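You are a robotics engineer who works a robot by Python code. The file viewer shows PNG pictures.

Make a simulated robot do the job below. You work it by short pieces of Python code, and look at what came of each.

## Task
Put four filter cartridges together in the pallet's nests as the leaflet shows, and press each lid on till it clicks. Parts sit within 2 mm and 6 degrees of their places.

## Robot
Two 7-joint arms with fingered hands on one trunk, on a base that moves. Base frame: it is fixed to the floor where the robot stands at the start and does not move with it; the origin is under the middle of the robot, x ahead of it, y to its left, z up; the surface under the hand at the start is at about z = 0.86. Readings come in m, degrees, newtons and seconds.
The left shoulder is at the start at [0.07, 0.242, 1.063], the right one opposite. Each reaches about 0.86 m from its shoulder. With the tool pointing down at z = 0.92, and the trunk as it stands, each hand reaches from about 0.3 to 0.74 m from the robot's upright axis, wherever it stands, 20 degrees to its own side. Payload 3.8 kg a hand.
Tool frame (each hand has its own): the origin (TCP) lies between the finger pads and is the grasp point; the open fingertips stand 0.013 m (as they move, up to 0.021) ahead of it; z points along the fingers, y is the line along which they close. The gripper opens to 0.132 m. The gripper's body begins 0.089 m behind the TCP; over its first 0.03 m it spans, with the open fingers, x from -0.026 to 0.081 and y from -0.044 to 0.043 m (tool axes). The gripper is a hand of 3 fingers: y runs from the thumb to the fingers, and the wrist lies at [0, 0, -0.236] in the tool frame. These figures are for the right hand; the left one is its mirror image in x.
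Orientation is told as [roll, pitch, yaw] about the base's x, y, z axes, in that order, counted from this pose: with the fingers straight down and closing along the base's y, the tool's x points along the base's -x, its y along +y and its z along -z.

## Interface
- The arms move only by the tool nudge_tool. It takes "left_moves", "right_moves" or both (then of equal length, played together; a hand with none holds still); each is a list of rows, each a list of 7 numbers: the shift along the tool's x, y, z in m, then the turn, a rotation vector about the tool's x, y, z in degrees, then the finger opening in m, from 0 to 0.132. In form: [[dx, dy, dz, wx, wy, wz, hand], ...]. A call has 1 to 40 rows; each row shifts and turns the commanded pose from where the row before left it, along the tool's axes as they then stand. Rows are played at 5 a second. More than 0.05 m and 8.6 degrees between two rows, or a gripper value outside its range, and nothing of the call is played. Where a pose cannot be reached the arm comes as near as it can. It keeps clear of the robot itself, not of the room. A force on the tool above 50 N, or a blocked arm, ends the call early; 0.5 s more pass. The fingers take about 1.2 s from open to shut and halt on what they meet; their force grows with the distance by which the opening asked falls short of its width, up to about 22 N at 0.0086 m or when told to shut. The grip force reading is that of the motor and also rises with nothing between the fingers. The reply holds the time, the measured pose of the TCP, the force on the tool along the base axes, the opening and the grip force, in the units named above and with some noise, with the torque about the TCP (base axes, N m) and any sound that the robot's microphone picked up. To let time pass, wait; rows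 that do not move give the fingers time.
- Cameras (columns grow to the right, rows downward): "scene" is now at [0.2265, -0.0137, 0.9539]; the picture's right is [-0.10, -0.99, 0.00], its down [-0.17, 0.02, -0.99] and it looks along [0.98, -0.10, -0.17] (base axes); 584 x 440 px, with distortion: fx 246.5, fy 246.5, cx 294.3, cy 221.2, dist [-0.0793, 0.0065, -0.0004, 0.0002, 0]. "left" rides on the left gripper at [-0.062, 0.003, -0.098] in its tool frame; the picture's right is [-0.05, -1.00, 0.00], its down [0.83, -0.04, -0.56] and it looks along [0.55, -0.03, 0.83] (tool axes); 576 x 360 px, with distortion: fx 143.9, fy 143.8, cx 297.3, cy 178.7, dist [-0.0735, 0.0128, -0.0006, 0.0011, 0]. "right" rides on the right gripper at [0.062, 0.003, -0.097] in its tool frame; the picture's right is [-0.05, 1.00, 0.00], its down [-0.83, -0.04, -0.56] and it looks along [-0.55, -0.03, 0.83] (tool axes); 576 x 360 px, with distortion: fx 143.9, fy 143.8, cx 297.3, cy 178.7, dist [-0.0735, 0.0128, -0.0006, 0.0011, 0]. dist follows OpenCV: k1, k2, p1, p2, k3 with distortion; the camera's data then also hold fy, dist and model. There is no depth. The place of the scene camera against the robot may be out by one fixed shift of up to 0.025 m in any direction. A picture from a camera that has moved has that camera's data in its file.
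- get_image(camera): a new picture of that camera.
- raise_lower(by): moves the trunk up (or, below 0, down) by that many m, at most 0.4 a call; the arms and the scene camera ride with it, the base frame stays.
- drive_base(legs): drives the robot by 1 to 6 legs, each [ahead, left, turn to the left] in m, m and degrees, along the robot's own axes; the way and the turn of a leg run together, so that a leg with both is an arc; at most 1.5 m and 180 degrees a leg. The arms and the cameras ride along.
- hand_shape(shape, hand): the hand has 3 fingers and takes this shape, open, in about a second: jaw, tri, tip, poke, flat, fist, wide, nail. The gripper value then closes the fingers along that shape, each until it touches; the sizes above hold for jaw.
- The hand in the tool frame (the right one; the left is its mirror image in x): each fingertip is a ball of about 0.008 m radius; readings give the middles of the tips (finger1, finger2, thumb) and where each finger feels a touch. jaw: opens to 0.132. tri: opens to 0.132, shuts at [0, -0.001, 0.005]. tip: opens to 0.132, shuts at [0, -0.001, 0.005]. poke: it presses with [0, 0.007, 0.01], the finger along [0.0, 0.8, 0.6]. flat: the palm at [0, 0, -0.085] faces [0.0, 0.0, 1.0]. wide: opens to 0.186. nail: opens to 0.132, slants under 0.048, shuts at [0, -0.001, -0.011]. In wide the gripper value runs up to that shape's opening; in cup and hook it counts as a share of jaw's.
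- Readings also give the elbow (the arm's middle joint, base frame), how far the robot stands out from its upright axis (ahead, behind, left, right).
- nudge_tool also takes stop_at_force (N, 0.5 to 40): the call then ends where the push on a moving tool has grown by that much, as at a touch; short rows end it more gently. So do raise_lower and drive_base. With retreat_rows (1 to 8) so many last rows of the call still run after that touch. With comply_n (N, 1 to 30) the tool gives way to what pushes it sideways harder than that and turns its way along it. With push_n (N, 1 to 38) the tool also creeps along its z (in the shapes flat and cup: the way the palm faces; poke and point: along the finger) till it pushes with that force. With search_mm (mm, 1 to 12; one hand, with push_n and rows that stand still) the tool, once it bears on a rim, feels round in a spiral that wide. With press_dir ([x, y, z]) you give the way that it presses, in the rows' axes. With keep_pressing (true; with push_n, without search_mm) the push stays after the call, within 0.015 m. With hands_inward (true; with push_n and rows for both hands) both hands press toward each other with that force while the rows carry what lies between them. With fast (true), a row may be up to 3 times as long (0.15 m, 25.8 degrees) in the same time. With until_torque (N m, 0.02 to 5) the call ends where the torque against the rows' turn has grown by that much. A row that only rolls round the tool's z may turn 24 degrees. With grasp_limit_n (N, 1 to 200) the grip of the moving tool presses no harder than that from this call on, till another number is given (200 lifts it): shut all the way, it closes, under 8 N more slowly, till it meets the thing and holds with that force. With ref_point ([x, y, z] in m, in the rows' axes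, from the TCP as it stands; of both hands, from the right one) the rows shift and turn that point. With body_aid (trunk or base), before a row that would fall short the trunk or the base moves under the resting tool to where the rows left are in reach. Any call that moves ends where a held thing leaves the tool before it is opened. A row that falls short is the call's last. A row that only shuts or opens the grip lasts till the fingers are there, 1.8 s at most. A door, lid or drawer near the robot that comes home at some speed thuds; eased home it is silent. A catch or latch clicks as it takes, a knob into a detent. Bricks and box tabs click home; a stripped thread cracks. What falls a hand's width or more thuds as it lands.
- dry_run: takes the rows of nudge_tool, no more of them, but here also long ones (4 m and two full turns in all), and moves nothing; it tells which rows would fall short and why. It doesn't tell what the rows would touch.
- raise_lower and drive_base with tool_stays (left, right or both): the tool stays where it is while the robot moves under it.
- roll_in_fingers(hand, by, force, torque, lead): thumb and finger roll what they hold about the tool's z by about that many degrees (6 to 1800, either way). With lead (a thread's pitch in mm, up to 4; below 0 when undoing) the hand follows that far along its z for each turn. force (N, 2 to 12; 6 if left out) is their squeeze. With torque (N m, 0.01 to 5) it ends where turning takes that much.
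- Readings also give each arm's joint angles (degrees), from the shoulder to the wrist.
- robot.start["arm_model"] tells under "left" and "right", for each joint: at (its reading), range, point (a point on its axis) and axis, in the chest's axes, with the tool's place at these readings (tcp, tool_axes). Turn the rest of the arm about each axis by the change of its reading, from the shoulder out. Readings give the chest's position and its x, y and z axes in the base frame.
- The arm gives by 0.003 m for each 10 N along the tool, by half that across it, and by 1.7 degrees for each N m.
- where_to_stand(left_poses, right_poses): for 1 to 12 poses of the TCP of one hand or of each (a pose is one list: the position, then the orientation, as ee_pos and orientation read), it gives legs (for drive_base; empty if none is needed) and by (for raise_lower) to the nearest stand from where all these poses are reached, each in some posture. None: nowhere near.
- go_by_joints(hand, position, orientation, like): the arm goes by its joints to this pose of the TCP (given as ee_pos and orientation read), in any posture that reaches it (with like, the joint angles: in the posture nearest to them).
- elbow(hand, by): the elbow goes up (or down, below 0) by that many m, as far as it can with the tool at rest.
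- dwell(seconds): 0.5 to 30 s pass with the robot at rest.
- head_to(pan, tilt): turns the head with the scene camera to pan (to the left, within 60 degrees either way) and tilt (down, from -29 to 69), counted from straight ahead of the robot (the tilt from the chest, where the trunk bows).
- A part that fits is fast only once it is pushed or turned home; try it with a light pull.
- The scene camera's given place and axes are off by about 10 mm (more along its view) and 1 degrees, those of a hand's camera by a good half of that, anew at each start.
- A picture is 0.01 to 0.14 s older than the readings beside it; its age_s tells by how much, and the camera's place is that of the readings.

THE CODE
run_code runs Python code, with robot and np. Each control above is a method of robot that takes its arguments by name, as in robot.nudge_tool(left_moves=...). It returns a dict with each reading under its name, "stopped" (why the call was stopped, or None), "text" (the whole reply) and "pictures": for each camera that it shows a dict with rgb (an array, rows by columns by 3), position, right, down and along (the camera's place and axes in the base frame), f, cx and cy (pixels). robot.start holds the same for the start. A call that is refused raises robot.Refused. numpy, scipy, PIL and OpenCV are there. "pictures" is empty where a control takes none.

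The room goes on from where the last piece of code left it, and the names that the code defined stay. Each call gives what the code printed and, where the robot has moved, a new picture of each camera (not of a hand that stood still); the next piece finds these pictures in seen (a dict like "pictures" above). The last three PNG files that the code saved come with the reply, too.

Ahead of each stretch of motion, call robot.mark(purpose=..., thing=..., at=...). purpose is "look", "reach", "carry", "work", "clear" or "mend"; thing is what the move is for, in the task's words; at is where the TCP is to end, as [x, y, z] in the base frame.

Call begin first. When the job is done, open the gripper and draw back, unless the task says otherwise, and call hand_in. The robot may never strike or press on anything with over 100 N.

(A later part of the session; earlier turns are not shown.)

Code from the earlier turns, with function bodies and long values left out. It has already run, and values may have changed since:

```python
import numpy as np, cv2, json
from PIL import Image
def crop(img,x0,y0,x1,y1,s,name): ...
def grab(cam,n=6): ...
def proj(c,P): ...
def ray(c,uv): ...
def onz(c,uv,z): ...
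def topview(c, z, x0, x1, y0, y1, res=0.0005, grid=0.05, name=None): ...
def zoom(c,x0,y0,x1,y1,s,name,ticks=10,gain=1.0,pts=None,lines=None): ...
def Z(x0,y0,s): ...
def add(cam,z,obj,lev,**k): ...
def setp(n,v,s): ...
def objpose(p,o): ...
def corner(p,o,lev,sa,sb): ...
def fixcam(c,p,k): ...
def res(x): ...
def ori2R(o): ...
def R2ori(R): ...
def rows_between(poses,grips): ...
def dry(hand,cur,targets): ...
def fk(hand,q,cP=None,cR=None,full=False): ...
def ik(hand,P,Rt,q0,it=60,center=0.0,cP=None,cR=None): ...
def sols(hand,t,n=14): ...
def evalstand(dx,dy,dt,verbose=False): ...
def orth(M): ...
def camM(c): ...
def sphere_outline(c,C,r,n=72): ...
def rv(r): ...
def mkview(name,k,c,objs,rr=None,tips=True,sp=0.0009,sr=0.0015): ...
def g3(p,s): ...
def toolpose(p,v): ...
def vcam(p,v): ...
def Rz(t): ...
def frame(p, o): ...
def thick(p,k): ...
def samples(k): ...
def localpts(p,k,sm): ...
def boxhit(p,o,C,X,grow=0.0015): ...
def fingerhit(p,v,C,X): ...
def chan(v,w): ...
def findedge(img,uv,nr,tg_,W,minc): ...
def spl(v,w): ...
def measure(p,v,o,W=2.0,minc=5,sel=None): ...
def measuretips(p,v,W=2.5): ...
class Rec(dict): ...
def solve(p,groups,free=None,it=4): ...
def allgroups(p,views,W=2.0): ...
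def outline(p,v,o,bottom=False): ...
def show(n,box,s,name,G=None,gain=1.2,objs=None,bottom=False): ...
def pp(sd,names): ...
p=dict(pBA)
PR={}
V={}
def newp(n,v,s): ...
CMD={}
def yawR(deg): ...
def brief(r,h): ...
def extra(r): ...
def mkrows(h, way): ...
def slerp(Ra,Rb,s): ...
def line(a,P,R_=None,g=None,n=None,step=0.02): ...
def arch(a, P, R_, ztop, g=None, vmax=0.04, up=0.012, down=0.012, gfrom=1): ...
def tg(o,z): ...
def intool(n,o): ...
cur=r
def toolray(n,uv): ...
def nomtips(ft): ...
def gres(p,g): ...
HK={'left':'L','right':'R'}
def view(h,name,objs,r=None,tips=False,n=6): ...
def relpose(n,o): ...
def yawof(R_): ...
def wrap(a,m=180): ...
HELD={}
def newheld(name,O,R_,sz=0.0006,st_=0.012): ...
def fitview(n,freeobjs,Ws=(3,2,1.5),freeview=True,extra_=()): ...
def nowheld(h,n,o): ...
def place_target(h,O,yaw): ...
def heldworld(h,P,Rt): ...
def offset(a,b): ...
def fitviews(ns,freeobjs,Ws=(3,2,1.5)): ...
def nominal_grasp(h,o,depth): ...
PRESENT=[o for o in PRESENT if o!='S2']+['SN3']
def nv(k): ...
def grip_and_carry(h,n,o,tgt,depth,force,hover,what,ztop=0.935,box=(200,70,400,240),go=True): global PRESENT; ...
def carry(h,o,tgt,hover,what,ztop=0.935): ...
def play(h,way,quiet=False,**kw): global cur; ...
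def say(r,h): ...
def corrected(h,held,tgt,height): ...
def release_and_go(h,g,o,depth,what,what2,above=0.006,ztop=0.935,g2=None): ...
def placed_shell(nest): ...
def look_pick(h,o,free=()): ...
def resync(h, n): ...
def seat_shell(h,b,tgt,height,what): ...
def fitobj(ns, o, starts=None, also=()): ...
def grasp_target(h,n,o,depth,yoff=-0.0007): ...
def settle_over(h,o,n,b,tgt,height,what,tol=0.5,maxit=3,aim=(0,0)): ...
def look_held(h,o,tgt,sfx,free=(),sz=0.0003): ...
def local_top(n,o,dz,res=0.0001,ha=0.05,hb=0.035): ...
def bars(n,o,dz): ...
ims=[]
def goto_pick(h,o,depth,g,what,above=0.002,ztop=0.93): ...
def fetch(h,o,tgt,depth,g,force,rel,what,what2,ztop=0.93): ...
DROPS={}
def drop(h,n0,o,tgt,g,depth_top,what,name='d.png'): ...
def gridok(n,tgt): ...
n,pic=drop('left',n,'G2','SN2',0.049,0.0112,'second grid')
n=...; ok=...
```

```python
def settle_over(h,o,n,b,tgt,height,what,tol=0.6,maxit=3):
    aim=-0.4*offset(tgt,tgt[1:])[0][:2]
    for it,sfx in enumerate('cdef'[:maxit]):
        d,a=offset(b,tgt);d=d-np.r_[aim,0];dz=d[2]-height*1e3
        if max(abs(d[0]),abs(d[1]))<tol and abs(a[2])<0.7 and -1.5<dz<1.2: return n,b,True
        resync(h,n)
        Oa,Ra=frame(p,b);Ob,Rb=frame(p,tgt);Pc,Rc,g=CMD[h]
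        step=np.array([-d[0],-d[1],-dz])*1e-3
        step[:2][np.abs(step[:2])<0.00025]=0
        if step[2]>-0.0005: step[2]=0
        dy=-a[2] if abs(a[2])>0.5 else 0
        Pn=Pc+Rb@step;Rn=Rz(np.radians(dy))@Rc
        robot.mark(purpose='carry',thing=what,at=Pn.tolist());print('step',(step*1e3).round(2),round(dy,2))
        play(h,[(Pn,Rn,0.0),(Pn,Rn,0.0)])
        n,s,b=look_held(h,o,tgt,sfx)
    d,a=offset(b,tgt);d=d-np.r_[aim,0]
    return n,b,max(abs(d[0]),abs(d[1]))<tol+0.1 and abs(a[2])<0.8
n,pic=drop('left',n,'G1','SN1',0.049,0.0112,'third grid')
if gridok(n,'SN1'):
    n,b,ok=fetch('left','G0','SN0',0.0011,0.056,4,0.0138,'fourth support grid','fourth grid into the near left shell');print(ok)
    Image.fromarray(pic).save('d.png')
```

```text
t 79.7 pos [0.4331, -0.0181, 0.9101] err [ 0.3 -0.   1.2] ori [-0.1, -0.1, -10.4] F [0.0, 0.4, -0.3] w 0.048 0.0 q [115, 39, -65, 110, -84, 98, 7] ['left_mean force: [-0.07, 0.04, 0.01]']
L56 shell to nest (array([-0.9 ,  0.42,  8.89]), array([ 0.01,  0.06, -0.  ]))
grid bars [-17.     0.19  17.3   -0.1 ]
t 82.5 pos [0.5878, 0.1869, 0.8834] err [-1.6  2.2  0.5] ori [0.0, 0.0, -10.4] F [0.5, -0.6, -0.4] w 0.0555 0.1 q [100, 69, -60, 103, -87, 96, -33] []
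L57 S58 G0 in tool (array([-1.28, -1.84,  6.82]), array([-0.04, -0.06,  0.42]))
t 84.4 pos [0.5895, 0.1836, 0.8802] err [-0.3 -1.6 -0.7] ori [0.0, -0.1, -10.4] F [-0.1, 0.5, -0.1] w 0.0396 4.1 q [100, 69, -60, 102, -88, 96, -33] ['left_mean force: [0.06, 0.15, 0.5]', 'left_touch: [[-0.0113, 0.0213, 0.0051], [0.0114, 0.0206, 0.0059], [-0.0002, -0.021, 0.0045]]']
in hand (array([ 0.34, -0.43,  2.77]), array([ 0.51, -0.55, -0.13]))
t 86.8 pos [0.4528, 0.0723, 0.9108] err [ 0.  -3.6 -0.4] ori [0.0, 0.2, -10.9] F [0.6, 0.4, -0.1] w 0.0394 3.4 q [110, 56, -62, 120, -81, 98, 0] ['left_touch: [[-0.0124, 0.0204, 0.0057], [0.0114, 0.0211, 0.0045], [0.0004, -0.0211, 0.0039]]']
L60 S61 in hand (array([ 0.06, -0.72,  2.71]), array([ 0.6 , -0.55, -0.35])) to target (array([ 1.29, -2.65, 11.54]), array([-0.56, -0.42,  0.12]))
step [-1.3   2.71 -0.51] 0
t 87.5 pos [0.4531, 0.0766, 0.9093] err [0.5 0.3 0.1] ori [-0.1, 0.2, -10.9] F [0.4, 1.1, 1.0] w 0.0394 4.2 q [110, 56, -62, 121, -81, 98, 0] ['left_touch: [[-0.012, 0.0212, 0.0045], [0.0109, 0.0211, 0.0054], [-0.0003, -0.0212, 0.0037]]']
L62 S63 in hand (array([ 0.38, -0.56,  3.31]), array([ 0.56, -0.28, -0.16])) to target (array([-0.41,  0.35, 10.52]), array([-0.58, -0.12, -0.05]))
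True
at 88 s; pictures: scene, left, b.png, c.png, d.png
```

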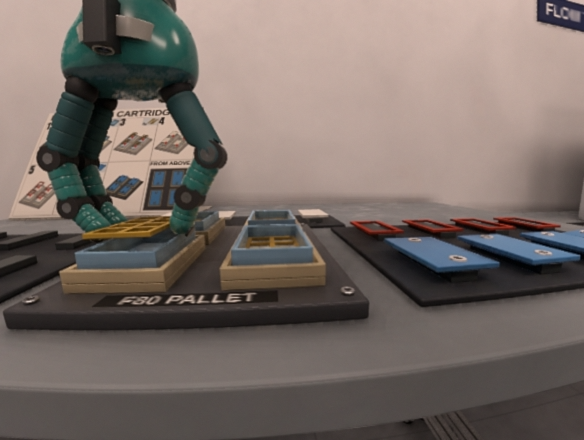

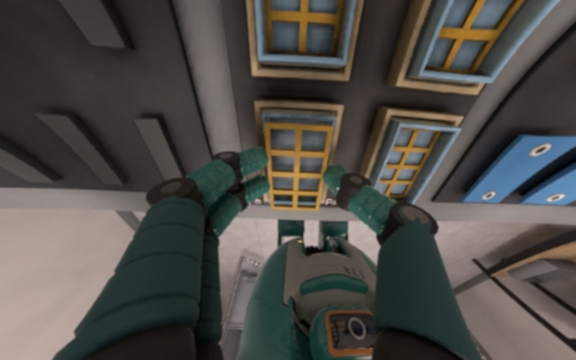

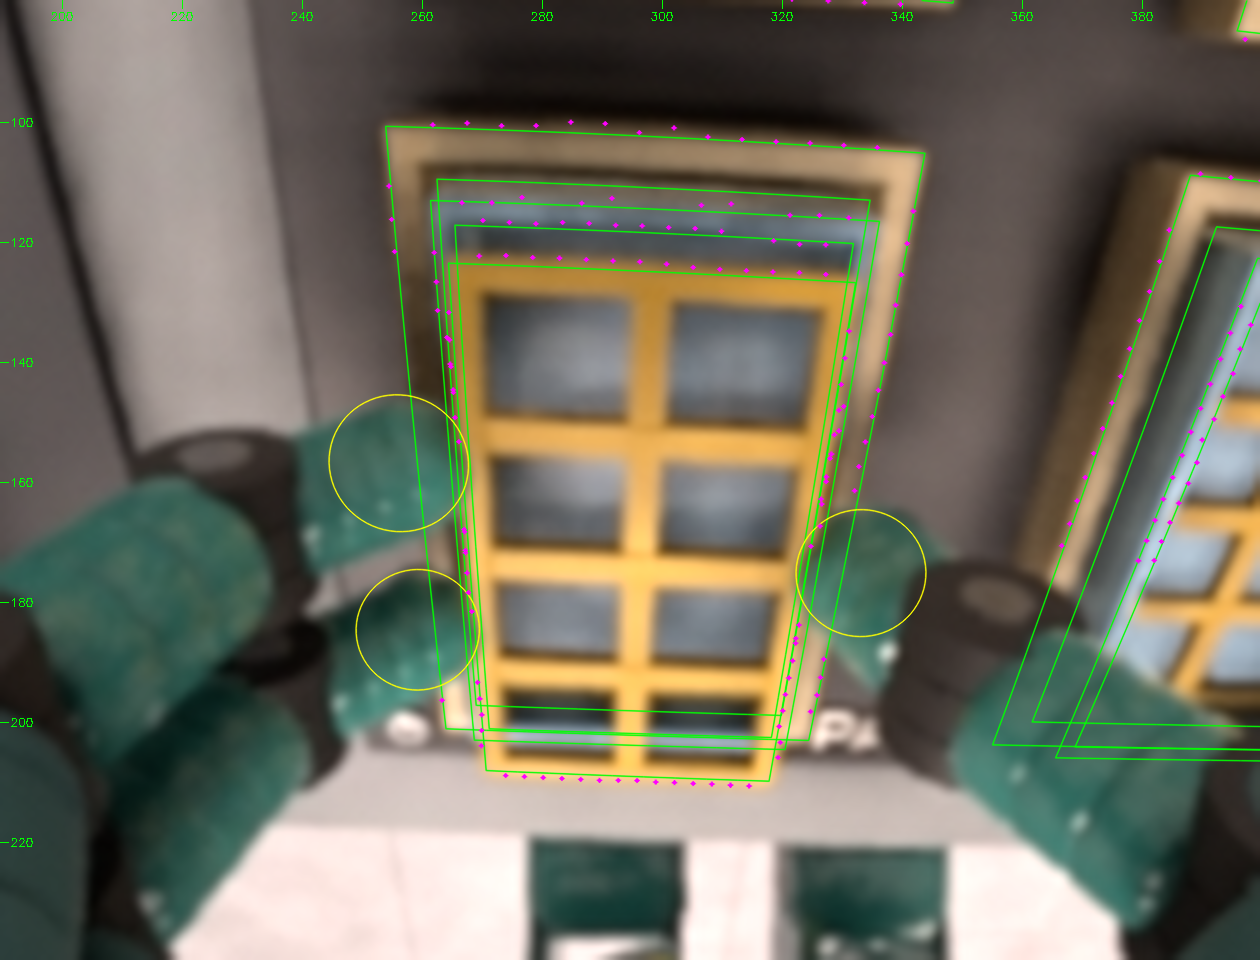

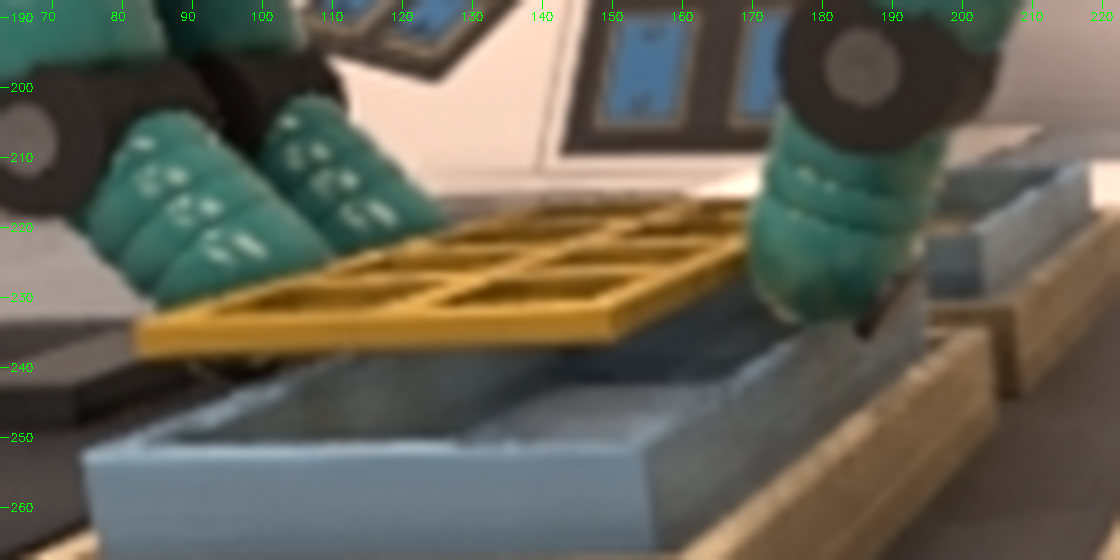

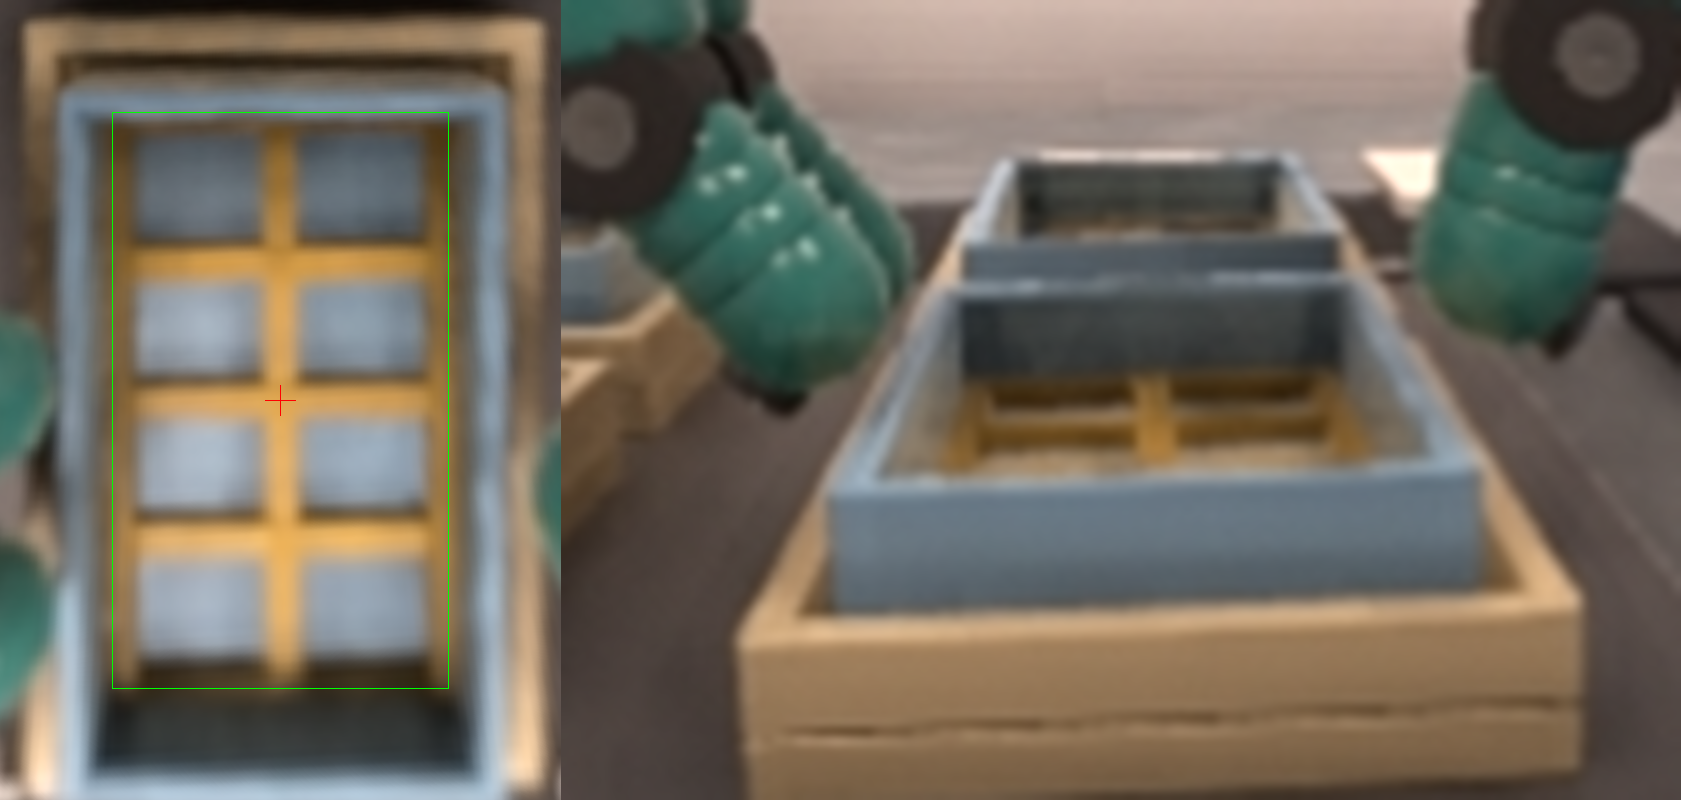

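```python
n,pic=drop('left',n,'G0','SN0',0.049,0.0112,'fourth grid');print(gridok(n,'SN0'))
for o in('F0','F1','F2','F3'): print(o,dry('left',cur,[tg('N0',0.93),tg(o,0.93),tg(o,0.882),tg(o,0.93),tg('N2',0.93)]).split('\n')[0])
def tri(a,b):
    A=np.zeros((3,3));y=np.zeros(3)
    for n_,uv in(a,b):
        c=vcam(p,V[n_]);d=ray(c,[uv])[0];M=np.eye(3)-np.outer(d,d);A+=M;y+=M@c['position']
    return np.linalg.solve(A,y)
print('leaflet foot',onz(vcam(p,V['R1']),[(348,236)],0.862),'top right',tri(('S1',(205,108)),('S0',(242.5,113.5))))
zoom(V['R1']['c'],330,215,500,340,6,'a.png')
```

```text
t 88.6 pos [0.4531, 0.0766, 0.9094] err [0.6 0.2 0.1] ori [0.0, 0.2, -10.9] F [0.3, 1.0, 0.4] w 0.0474 0.0 q [110, 56, -62, 121, -81, 98, 0] ['left_mean force: [-0.02, -0.06, -0.02]']
L64 shell to nest (array([0.02, 0.23, 8.6 ]), array([ 0.01,  0.02, -0.18]))
grid bars [-17.59  -0.4   16.82   0.03]
True
F0 every row is in reach
F1 every row is in reach
F2 every row is in reach
F3 left hand would fall short: row 2, 3, 4 (row 2: the arm is stretched; short by 0.027 m and 0.0 degrees; another posture of the arm reaches the last pose; with body_aid the robot looks for a place from which the rows are in reach)
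leaflet foot [[0.81644156 0.08458864 0.862     ]] top right [0.84715879 0.04571231 1.09796673]
at 89 s; pictures: scene, left, d.png, a.png
```

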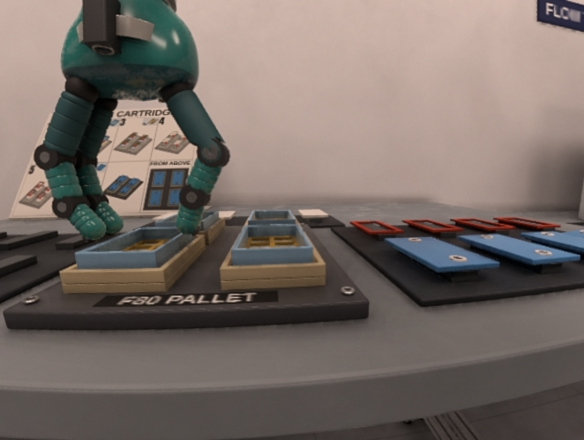

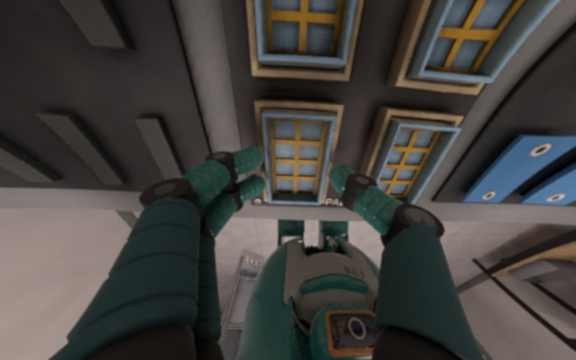

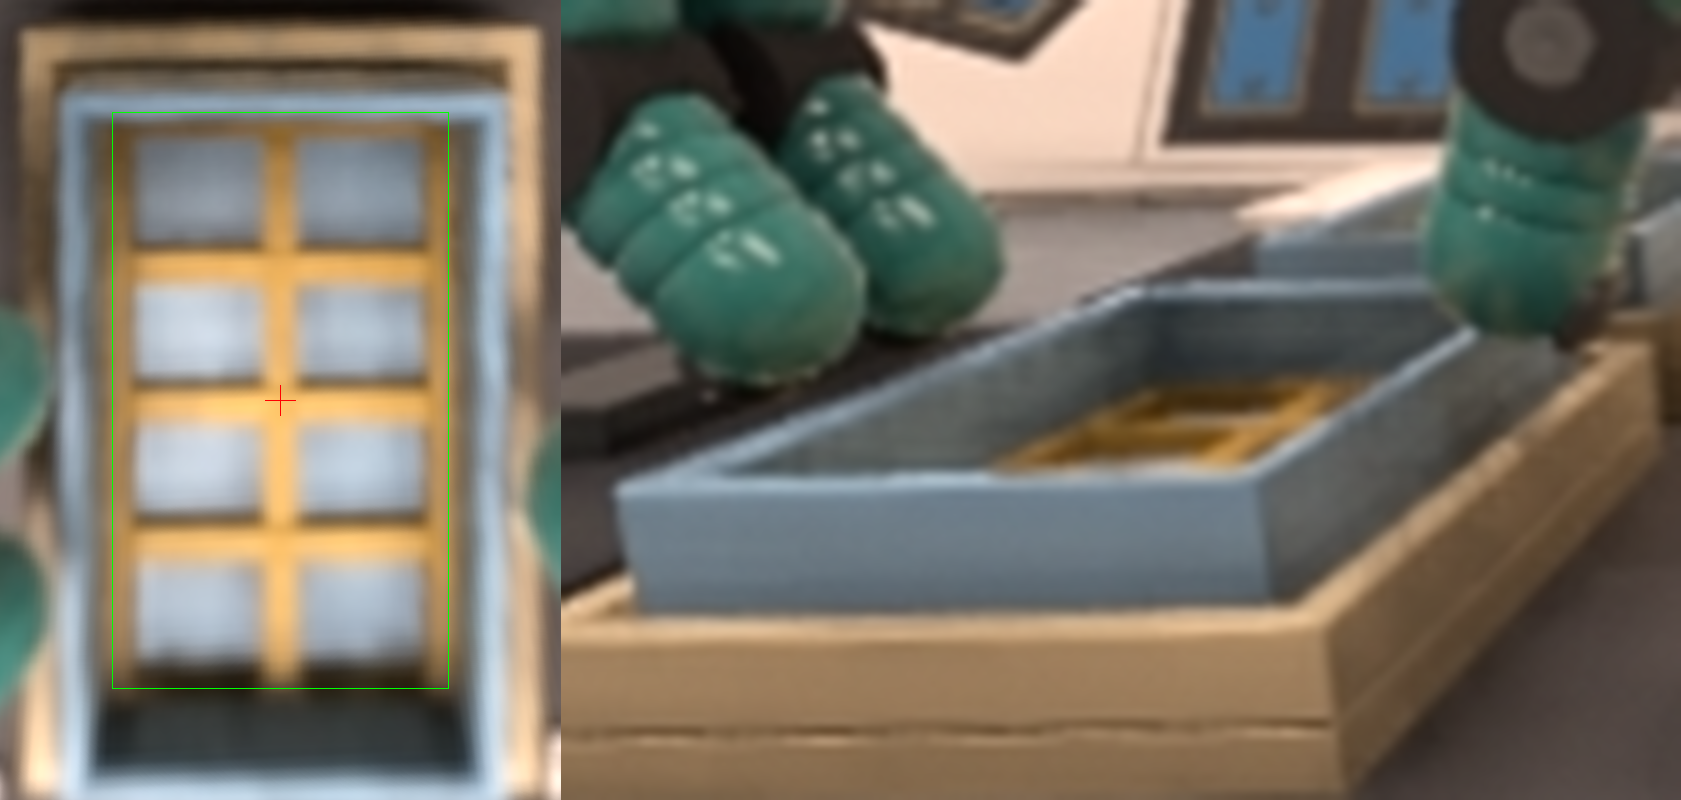

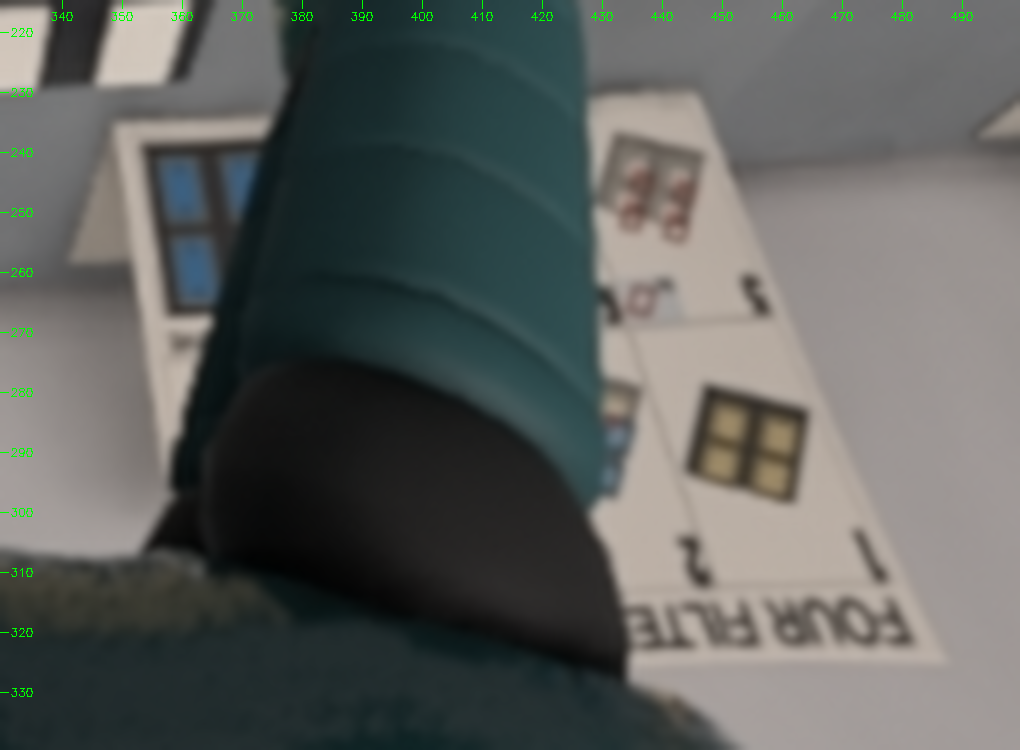

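```python
def refit_shells():
    for i in range(4):
        o=f'SN{i}';p[o+'z']=p['Nztop']+0.0094;PR[o+'z']=(p[o+'z'],0.00003);p[o+'u']=p[o+'w']=0;PR[o+'u']=PR[o+'w']=(0,0.0003)
        ns=[k for k in V if V[k]['k']!='S' and o in V[k]['objs'] and int(k[1:])>=(28 if i==1 else 0) and np.linalg.norm(V[k]['P'][:2]-frame(p,o)[0][:2])<0.13]
        for W in(2,1.5):
            G=[g for n_ in ns if (g:=measure(p,V[n_],o,W))];solve(p,G,free=lambda s:s[:-1]==o,it=2)
        print(o,len(ns),offset(o,o[1:]))
refit_shells()
newp('Fa',0.072,0.0003);newp('Fb',0.042,0.0003);p['bLF']=0.3
n=goto_pick('left','F0',0.0016,0.056,'first filter pad',above=0.004)
for W in(2,1.5):
    G=allgroups(p,[n],W);sd=solve(p,G,free=lambda s:s in('bLF','Fa','Fb') or s[:-1] in('F0','F1','F2') or s.startswith('v'+n),it=3)
pp(sd,sorted(sd));print(intool(n,'F0'));resync('left',n)
show(n,(170,70,500,300),4,'a.png',G)
```

```text
SN0 12 (array([-0.  ,  0.01,  9.33]), array([ 0.01,  0.  , -0.19]))
SN1 11 (array([-0.82,  0.38,  9.29]), array([-0.  ,  0.  , -0.06]))
SN2 11 (array([ 0.73, -0.04,  9.38]), array([0.01, 0.  , 0.29]))
SN3 14 (array([-0.51,  0.15,  9.37]), array([-0.01, -0.01,  0.16]))
t 91.4 pos [0.7041, 0.1008, 0.8873] err [-1.2  0.   0.7] ori [0.0, 0.3, -10.4] F [-0.1, -0.4, 0.0] w 0.0555 0.1 q [112, 44, -66, 59, -92, 97, -51] []
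L65 S66 F0 in tool (array([-0.81, -0.2 ,  7.94]), array([-0.04, -0.06,  0.36]))
F0t -10.72(0.13); F0x 706.36(0.21); F0y 100.56(0.18); F1t -11.05(0.31); F1x 691.12(0.21); F1y 22.05(0.17); F2t -13.83(0.21); F2x 676.45(0.15); F2y -58.98(0.14); Fa 71.90(0.19); Fb 42.19(0.16); bLF 0.25(0.08); vL65p0 0.64(0.22); vL65p1 -0.13(0.17); vL65p2 0.60(0.11); vL65r0 -0.11(0.02); vL65r1 -0.13(0.02); vL65r2 0.04(0.04)
(array([-0.79, -0.2 ,  7.93]), array([-0.07, -0.04,  0.34]))
at 91 s; pictures: scene, left, a.png
```

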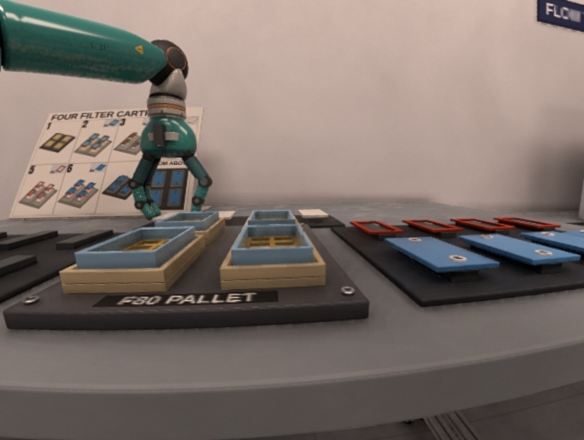

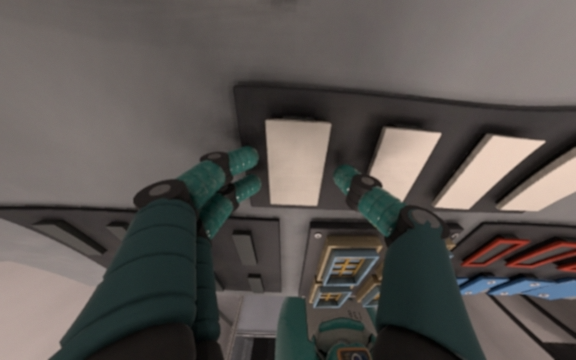

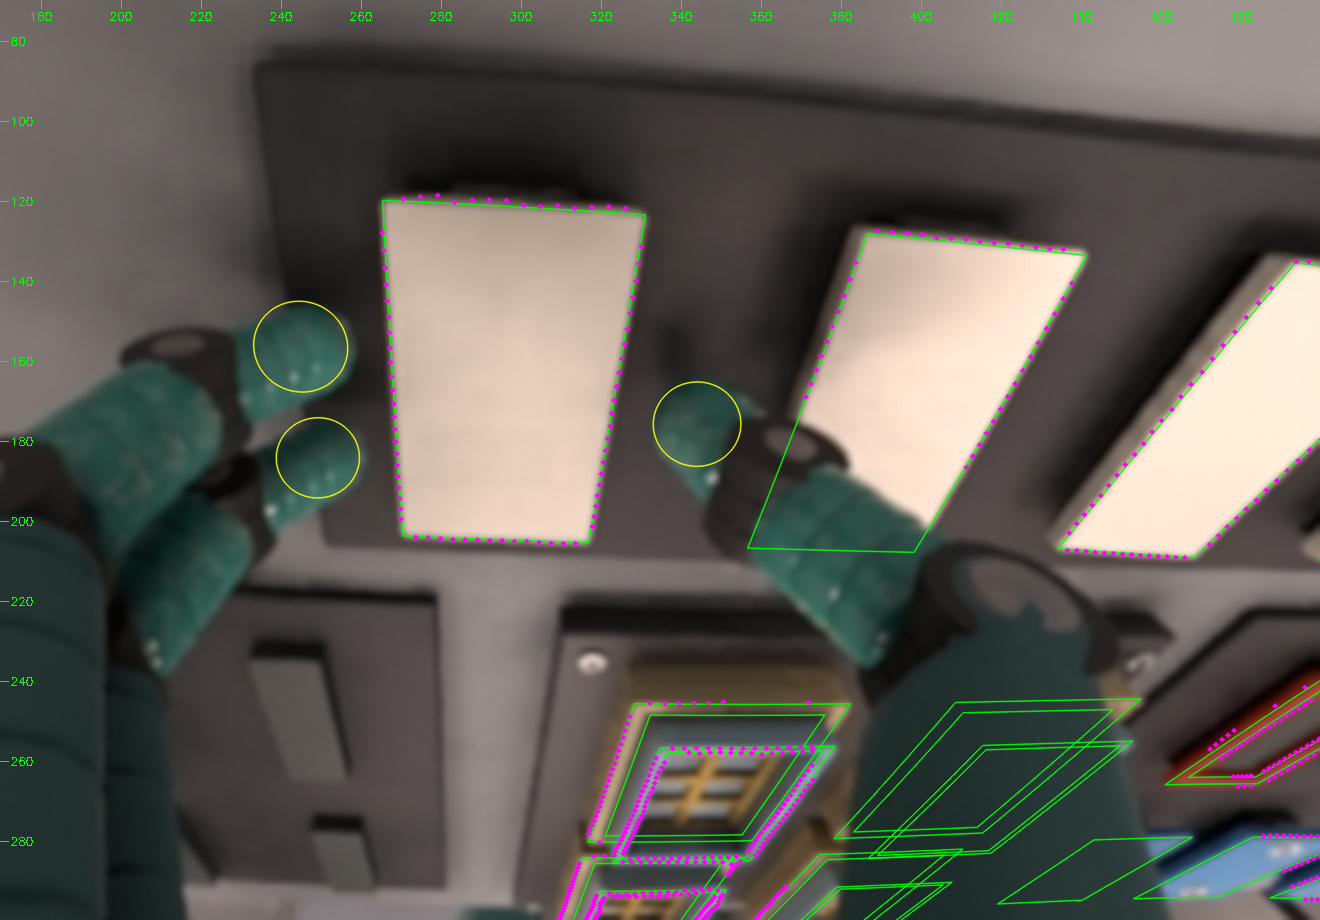

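```python
def fetch2(h,n,o,tgt,depth,force,rel,what,what2,ztop=0.93):
    grip_and_carry(h,n,o,tgt,depth,force,0,what,go=False)
    hz=HELD[h][0][2];assert abs(hz-(0.0046-depth))<0.002,hz
    height=rel-hz
    n,s,b=carry(h,o,tgt,height+0.002,what2,ztop)
    return settle_over(h,o,n,b,tgt,height,what2)
n,b,ok=fetch2('left',n,'F0','SN2',0.0016,4,0.0138,'first filter pad','first pad into the far left shell');print(ok)
```

```text
t 93.2 pos [0.7055, 0.1003, 0.8823] err [-0.1 -0.6 -0.3] ori [0.0, 0.2, -10.4] F [-0.1, -0.3, 0.7] w 0.0405 4.0 q [111, 44, -66, 59, -93, 97, -51] ['left_mean force: [-0.17, 0.13, -0.07]', 'left_touch: [[-0.011, 0.0208, 0.0046], [0.012, 0.021, 0.0054], [0.0, -0.0208, 0.0047]]']
in hand (array([-1.03, -0.95,  2.57]), array([ 0.08, -1.03,  0.22]))
t 95.6 pos [0.5573, 0.0565, 0.911] err [-1.3  0.2 -0.2] ori [0.0, 0.3, -10.3] F [-0.2, 0.6, 0.5] w 0.0397 3.9 q [111, 51, -64, 97, -86, 99, -19] ['left_touch: [[-0.0105, 0.0205, 0.0053], [0.0119, 0.0207, 0.0053], [0.0006, -0.0214, 0.0041]]']
L68 S69 in hand (array([-1.43, -1.  ,  2.73]), array([ 0.12, -0.97,  0.26])) to target (array([ 1.000e-02, -1.600e-01,  1.299e+01]), array([-0.15, -0.76, -0.07]))
step [-0.3   0.   -1.76] 0
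t 96.1 pos [0.5582, 0.0569, 0.9105] err [0.3 0.6 1.1] ori [0.0, 0.2, -10.3] F [0.2, 0.5, 0.2] w 0.0397 4.2 q [111, 51, -64, 97, -86, 99, -19] ['left_touch: [[-0.0107, 0.0216, 0.0044], [0.0122, 0.0208, 0.0051], [-0.0004, -0.0217, 0.0035]]']
L70 S71 in hand (array([-1.39, -1.06,  2.73]), array([ 0.13, -0.91,  0.21])) to target (array([ 0.04, -0.14, 11.34]), array([-0.17, -0.72, -0.01]))
True
at 96 s; pictures: scene, left, a.png, b.png, c.png
```

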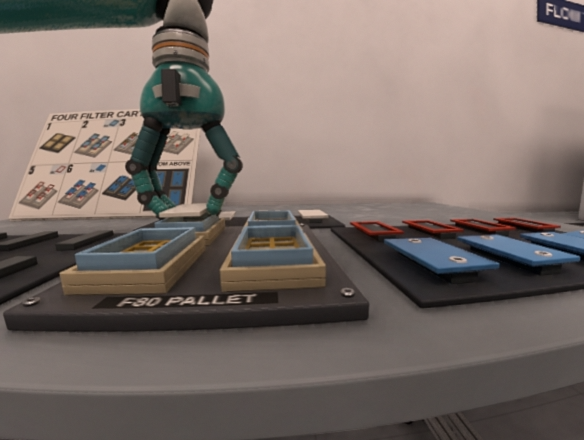

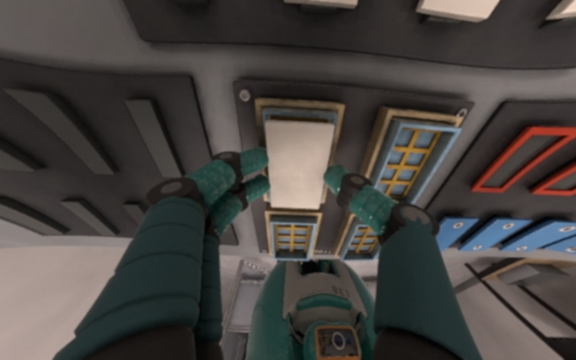

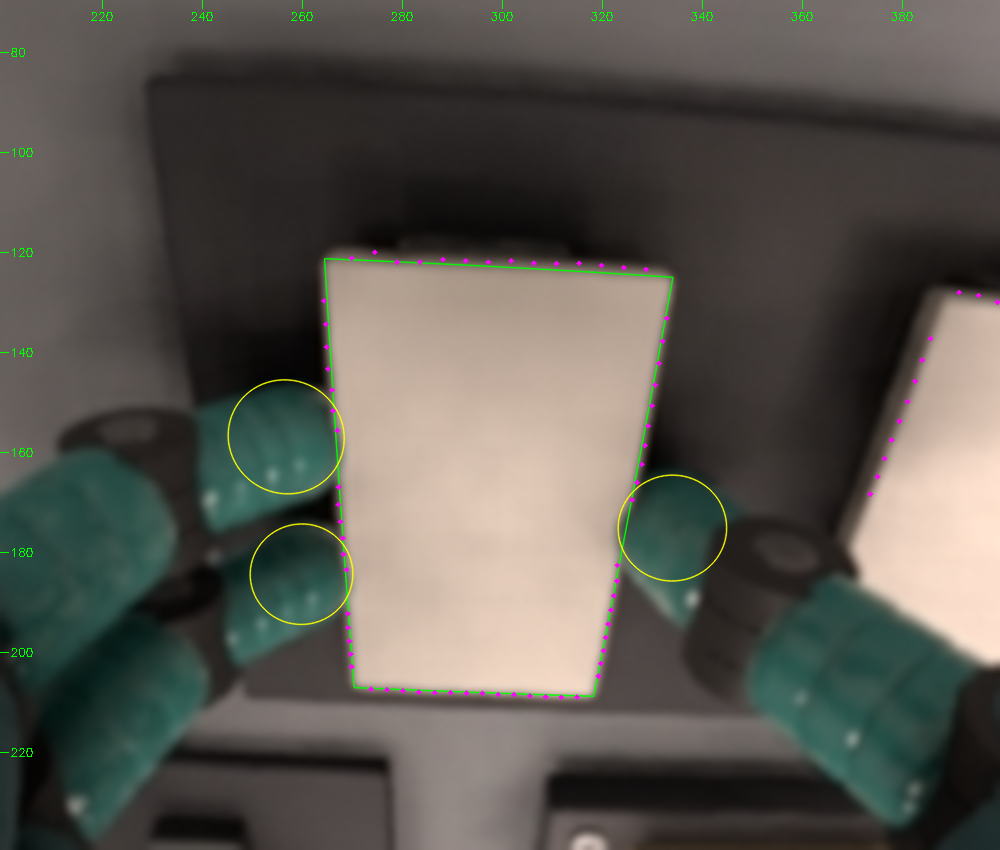

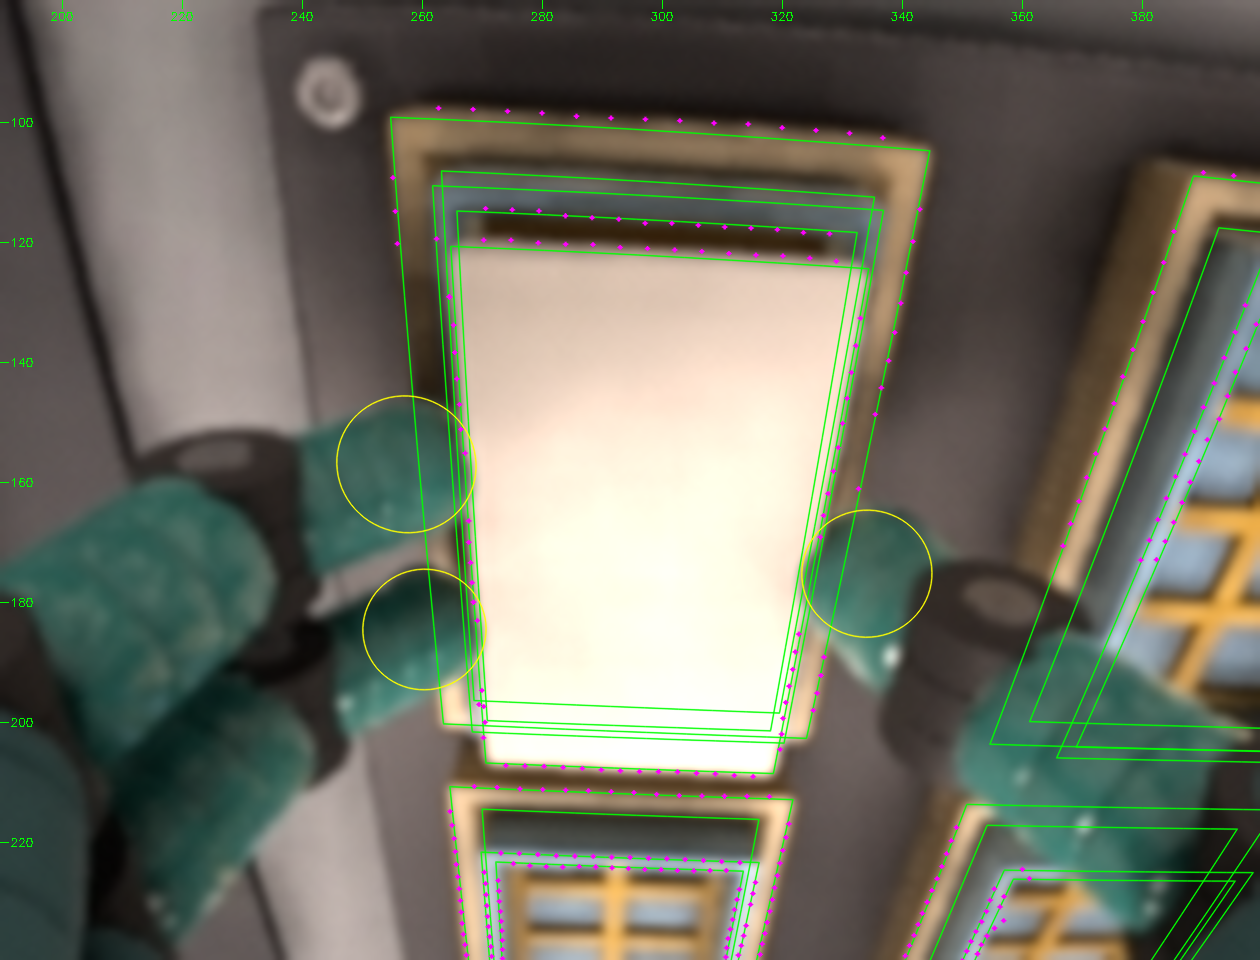

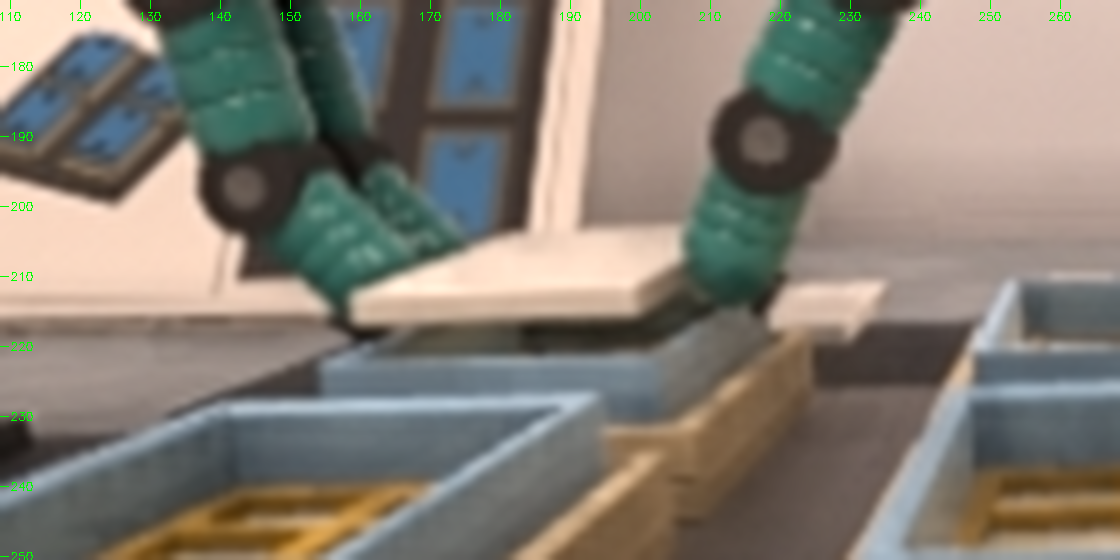

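```python
n,pic=drop('left',n,'F0','SN2',0.049,0.0062,'first filter pad')
def landed(n,k,tgt,depth_top):
    O,Rb=frame(p,tgt);name=k+tgt[1:];newheld(name,O-[0,0,depth_top],Rb,sz=0.0002,st_=0.001)
    for s_ in 'xy': PR[name+s_]=(p[name+s_],0.002)
    for W in(2.5,2,1.5):
        g=measure(p,V[n],name,W,sel=lambda sm:~((sm[:,0]==0)&(sm[:,1]==0)&(sm[:,2]==1)));solve(p,[g],free=lambda s:s[:-1]==name,it=3)
    d,a=offset(name,tgt);print(name,'landed',d,a,'to nest',offset(name,tgt[1:])[0][:2],'edge rms',g['r'].std().round(2),len(g['r']))
    return np.hypot(*d[:2])<1.3 and abs(a[2])<2 and g['r'].std()<1.5 and len(g['r'])>30
print(landed(n,'F','SN2',0.0062))
```

```text
t 97.2 pos [0.558, 0.0568, 0.9105] err [-0.3  0.5  1. ] ori [0.0, 0.2, -10.4] F [0.8, -0.2, 0.3] w 0.0474 0.1 q [111, 51, -64, 97, -86, 99, -19] ['left_mean force: [0.0, 0.33, 0.0]']
L72 shell to nest (array([ 0.76, -0.02,  9.4 ]), array([0.  , 0.  , 0.36]))
FN2 landed [-1.14 -0.17 -6.27] [-0.    0.    0.13] to nest [-0.37 -0.2 ] edge rms 0.23 58
True
at 97 s; pictures: scene, left, d.png
```

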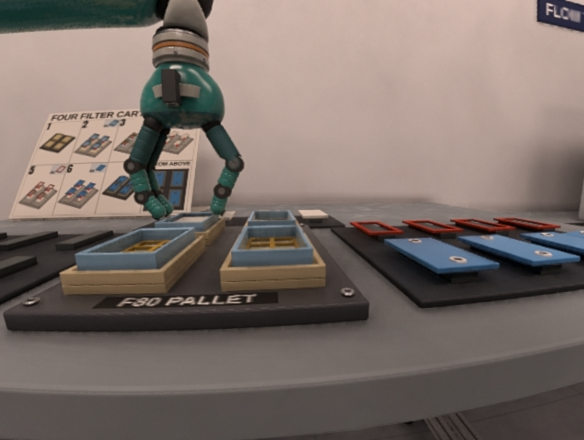

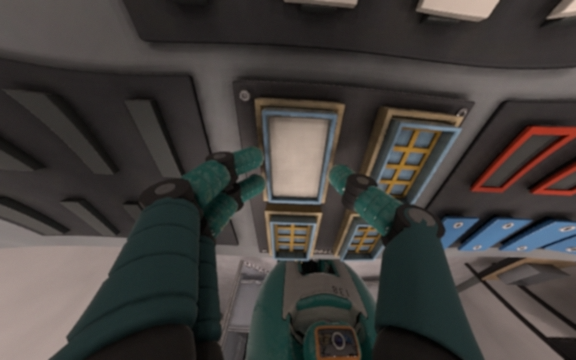

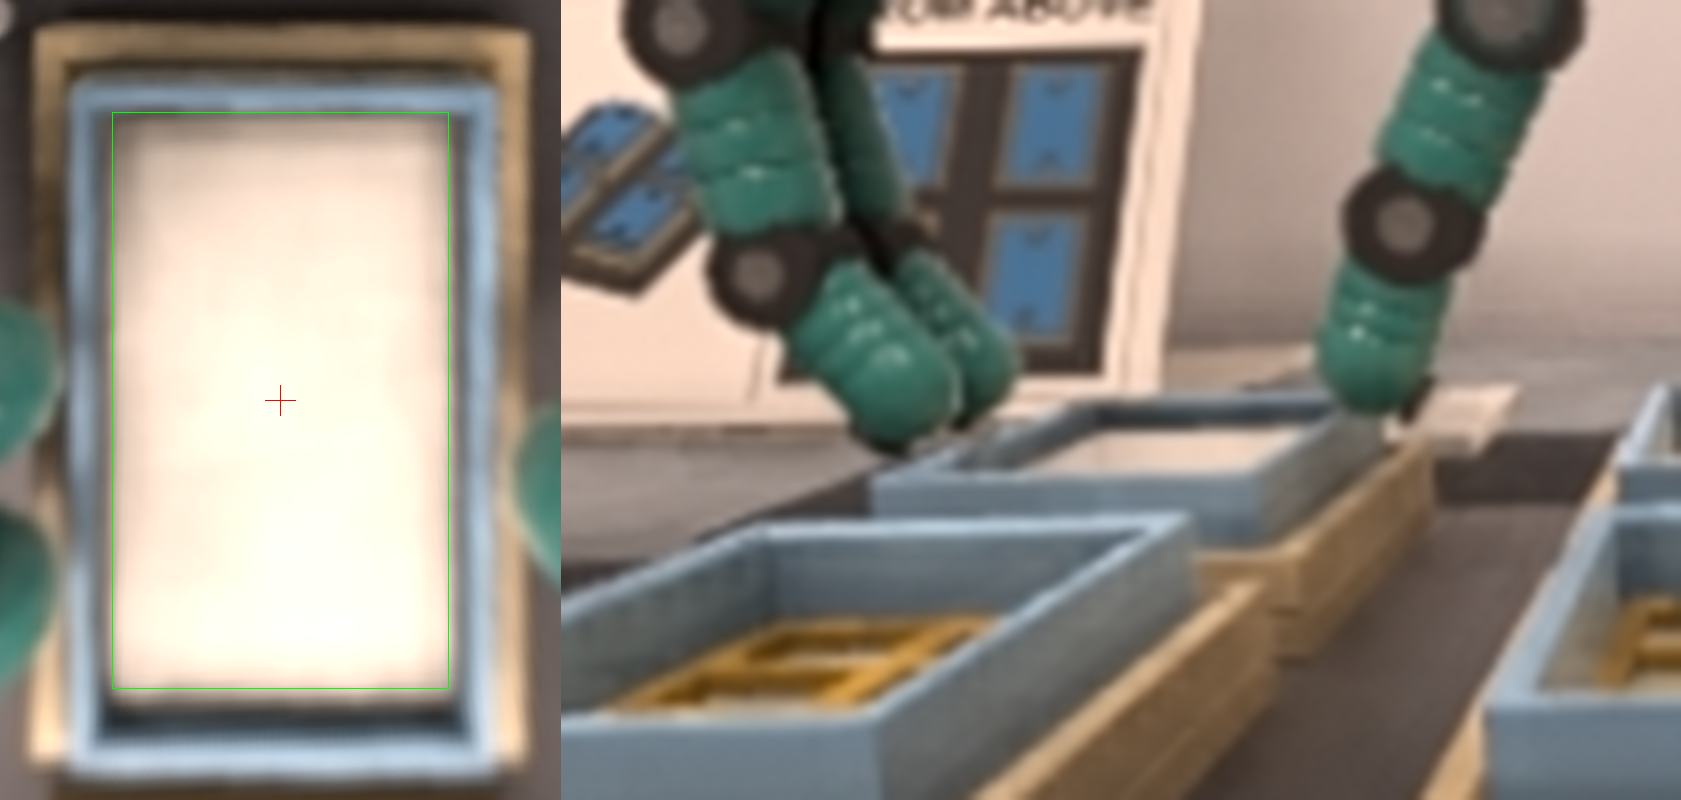

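```python
src=r'''
def settle_over(h,o,n,b,tgt,height,what,tol=0.6,maxit=3):
    aim=-0.3*offset(tgt,tgt[1:])[0][:2]+AIM.get(o[0],np.zeros(2))
    for it,sfx in enumerate('cdef'[:maxit]):
        d,a=offset(b,tgt);d=d-np.r_[aim,0];dz=d[2]-height*1e3
        if max(abs(d[0]),abs(d[1]))<tol and abs(a[2])<0.7 and -1.5<dz<1.2: return n,b,True
        resync(h,n)
        Oa,Ra=frame(p,b);Ob,Rb=frame(p,tgt);Pc,Rc,g=CMD[h]
        step=np.array([-d[0],-d[1],-dz])*1e-3
        step[:2][np.abs(step[:2])<0.00025]=0
        if step[2]>-0.0005: step[2]=0
        dy=-a[2] if abs(a[2])>0.5 else 0
        Pn=Pc+Rb@step;Rn=Rz(np.radians(dy))@Rc
        robot.mark(purpose='carry',thing=what,at=Pn.tolist());print('step',(step*1e3).round(2),round(dy,2))
        play(h,[(Pn,Rn,0.0),(Pn,Rn,0.0)])
        n,s,b=look_held(h,o,tgt,sfx)
    d,a=offset(b,tgt);d=d-np.r_[aim,0]
    return n,b,max(abs(d[0]),abs(d[1]))<tol+0.1 and abs(a[2])<0.8
'''
exec(src);AIM={'F':np.array([0.4,0])}
n,b,ok=fetch('left','F1','SN0',0.0016,0.056,4,0.0138,'second filter pad','second pad into the near left shell');print(ok)
```

```text
t 99.4 pos [0.6913, 0.0221, 0.884] err [ 0.1 -0.4 -0.6] ori [-0.2, 0.1, -10.9] F [-0.4, -0.2, 0.3] w 0.0556 0.1 q [115, 34, -68, 52, -92, 96, -48] []
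L73 S74 F1 in tool (array([-0.16, -0.06,  4.75]), array([-0.09,  0.03, -0.19]))
t 101.0 pos [0.6912, 0.0233, 0.8809] err [-0.2  0.8 -1.7] ori [-0.3, 0.0, -10.9] F [-0.3, -0.1, -0.4] w 0.0378 4.5 q [115, 34, -68, 52, -92, 96, -48] ['left_mean force: [-0.01, 0.18, 0.02]', 'left_touch: [[-0.0121, 0.0211, 0.0053], [0.0117, 0.0208, 0.0062], [-0.0001, -0.0216, 0.0041]]']
in hand (array([-0.01, -0.86,  2.96]), array([-0.11,  0.02, -0.1 ]))
t 103.7 pos [0.4532, 0.0763, 0.9105] err [ 0.7 -0.2 -0.7] ori [-0.2, 0.1, -10.8] F [0.0, -0.1, -1.3] w 0.0371 3.8 q [109, 56, -61, 121, -82, 98, 0] ['left_touch: [[-0.012, 0.0206, 0.0049], [0.0108, 0.0217, 0.0064], [-0.0004, -0.022, 0.0035]]']
L76 S77 in hand (array([-0.25, -1.02,  3.42]), array([-0.17,  0.05, -0.12])) to target (array([ 0.86,  0.92, 11.29]), array([0.12, 0.35, 0.16]))
step [-0.46 -0.92  0.  ] 0
t 104.2 pos [0.4521, 0.077, 0.9102] err [-0.6  0.3  0.1] ori [-0.3, 0.1, -10.9] F [0.3, -1.0, -1.1] w 0.0371 4.1 q [109, 56, -61, 121, -82, 98, 0] ['left_touch: [[-0.012, 0.0216, 0.0051], [0.0111, 0.0216, 0.0066], [-0.0002, -0.0219, 0.0039]]']
L78 S79 in hand (array([-0.27, -0.99,  3.45]), array([-0.17,  0.12, -0.19])) to target (array([-0.05, -0.14, 11.4 ]), array([0.08, 0.35, 0.22]))
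True
at 104 s; pictures: scene, left, a.png, b.png, c.png
```

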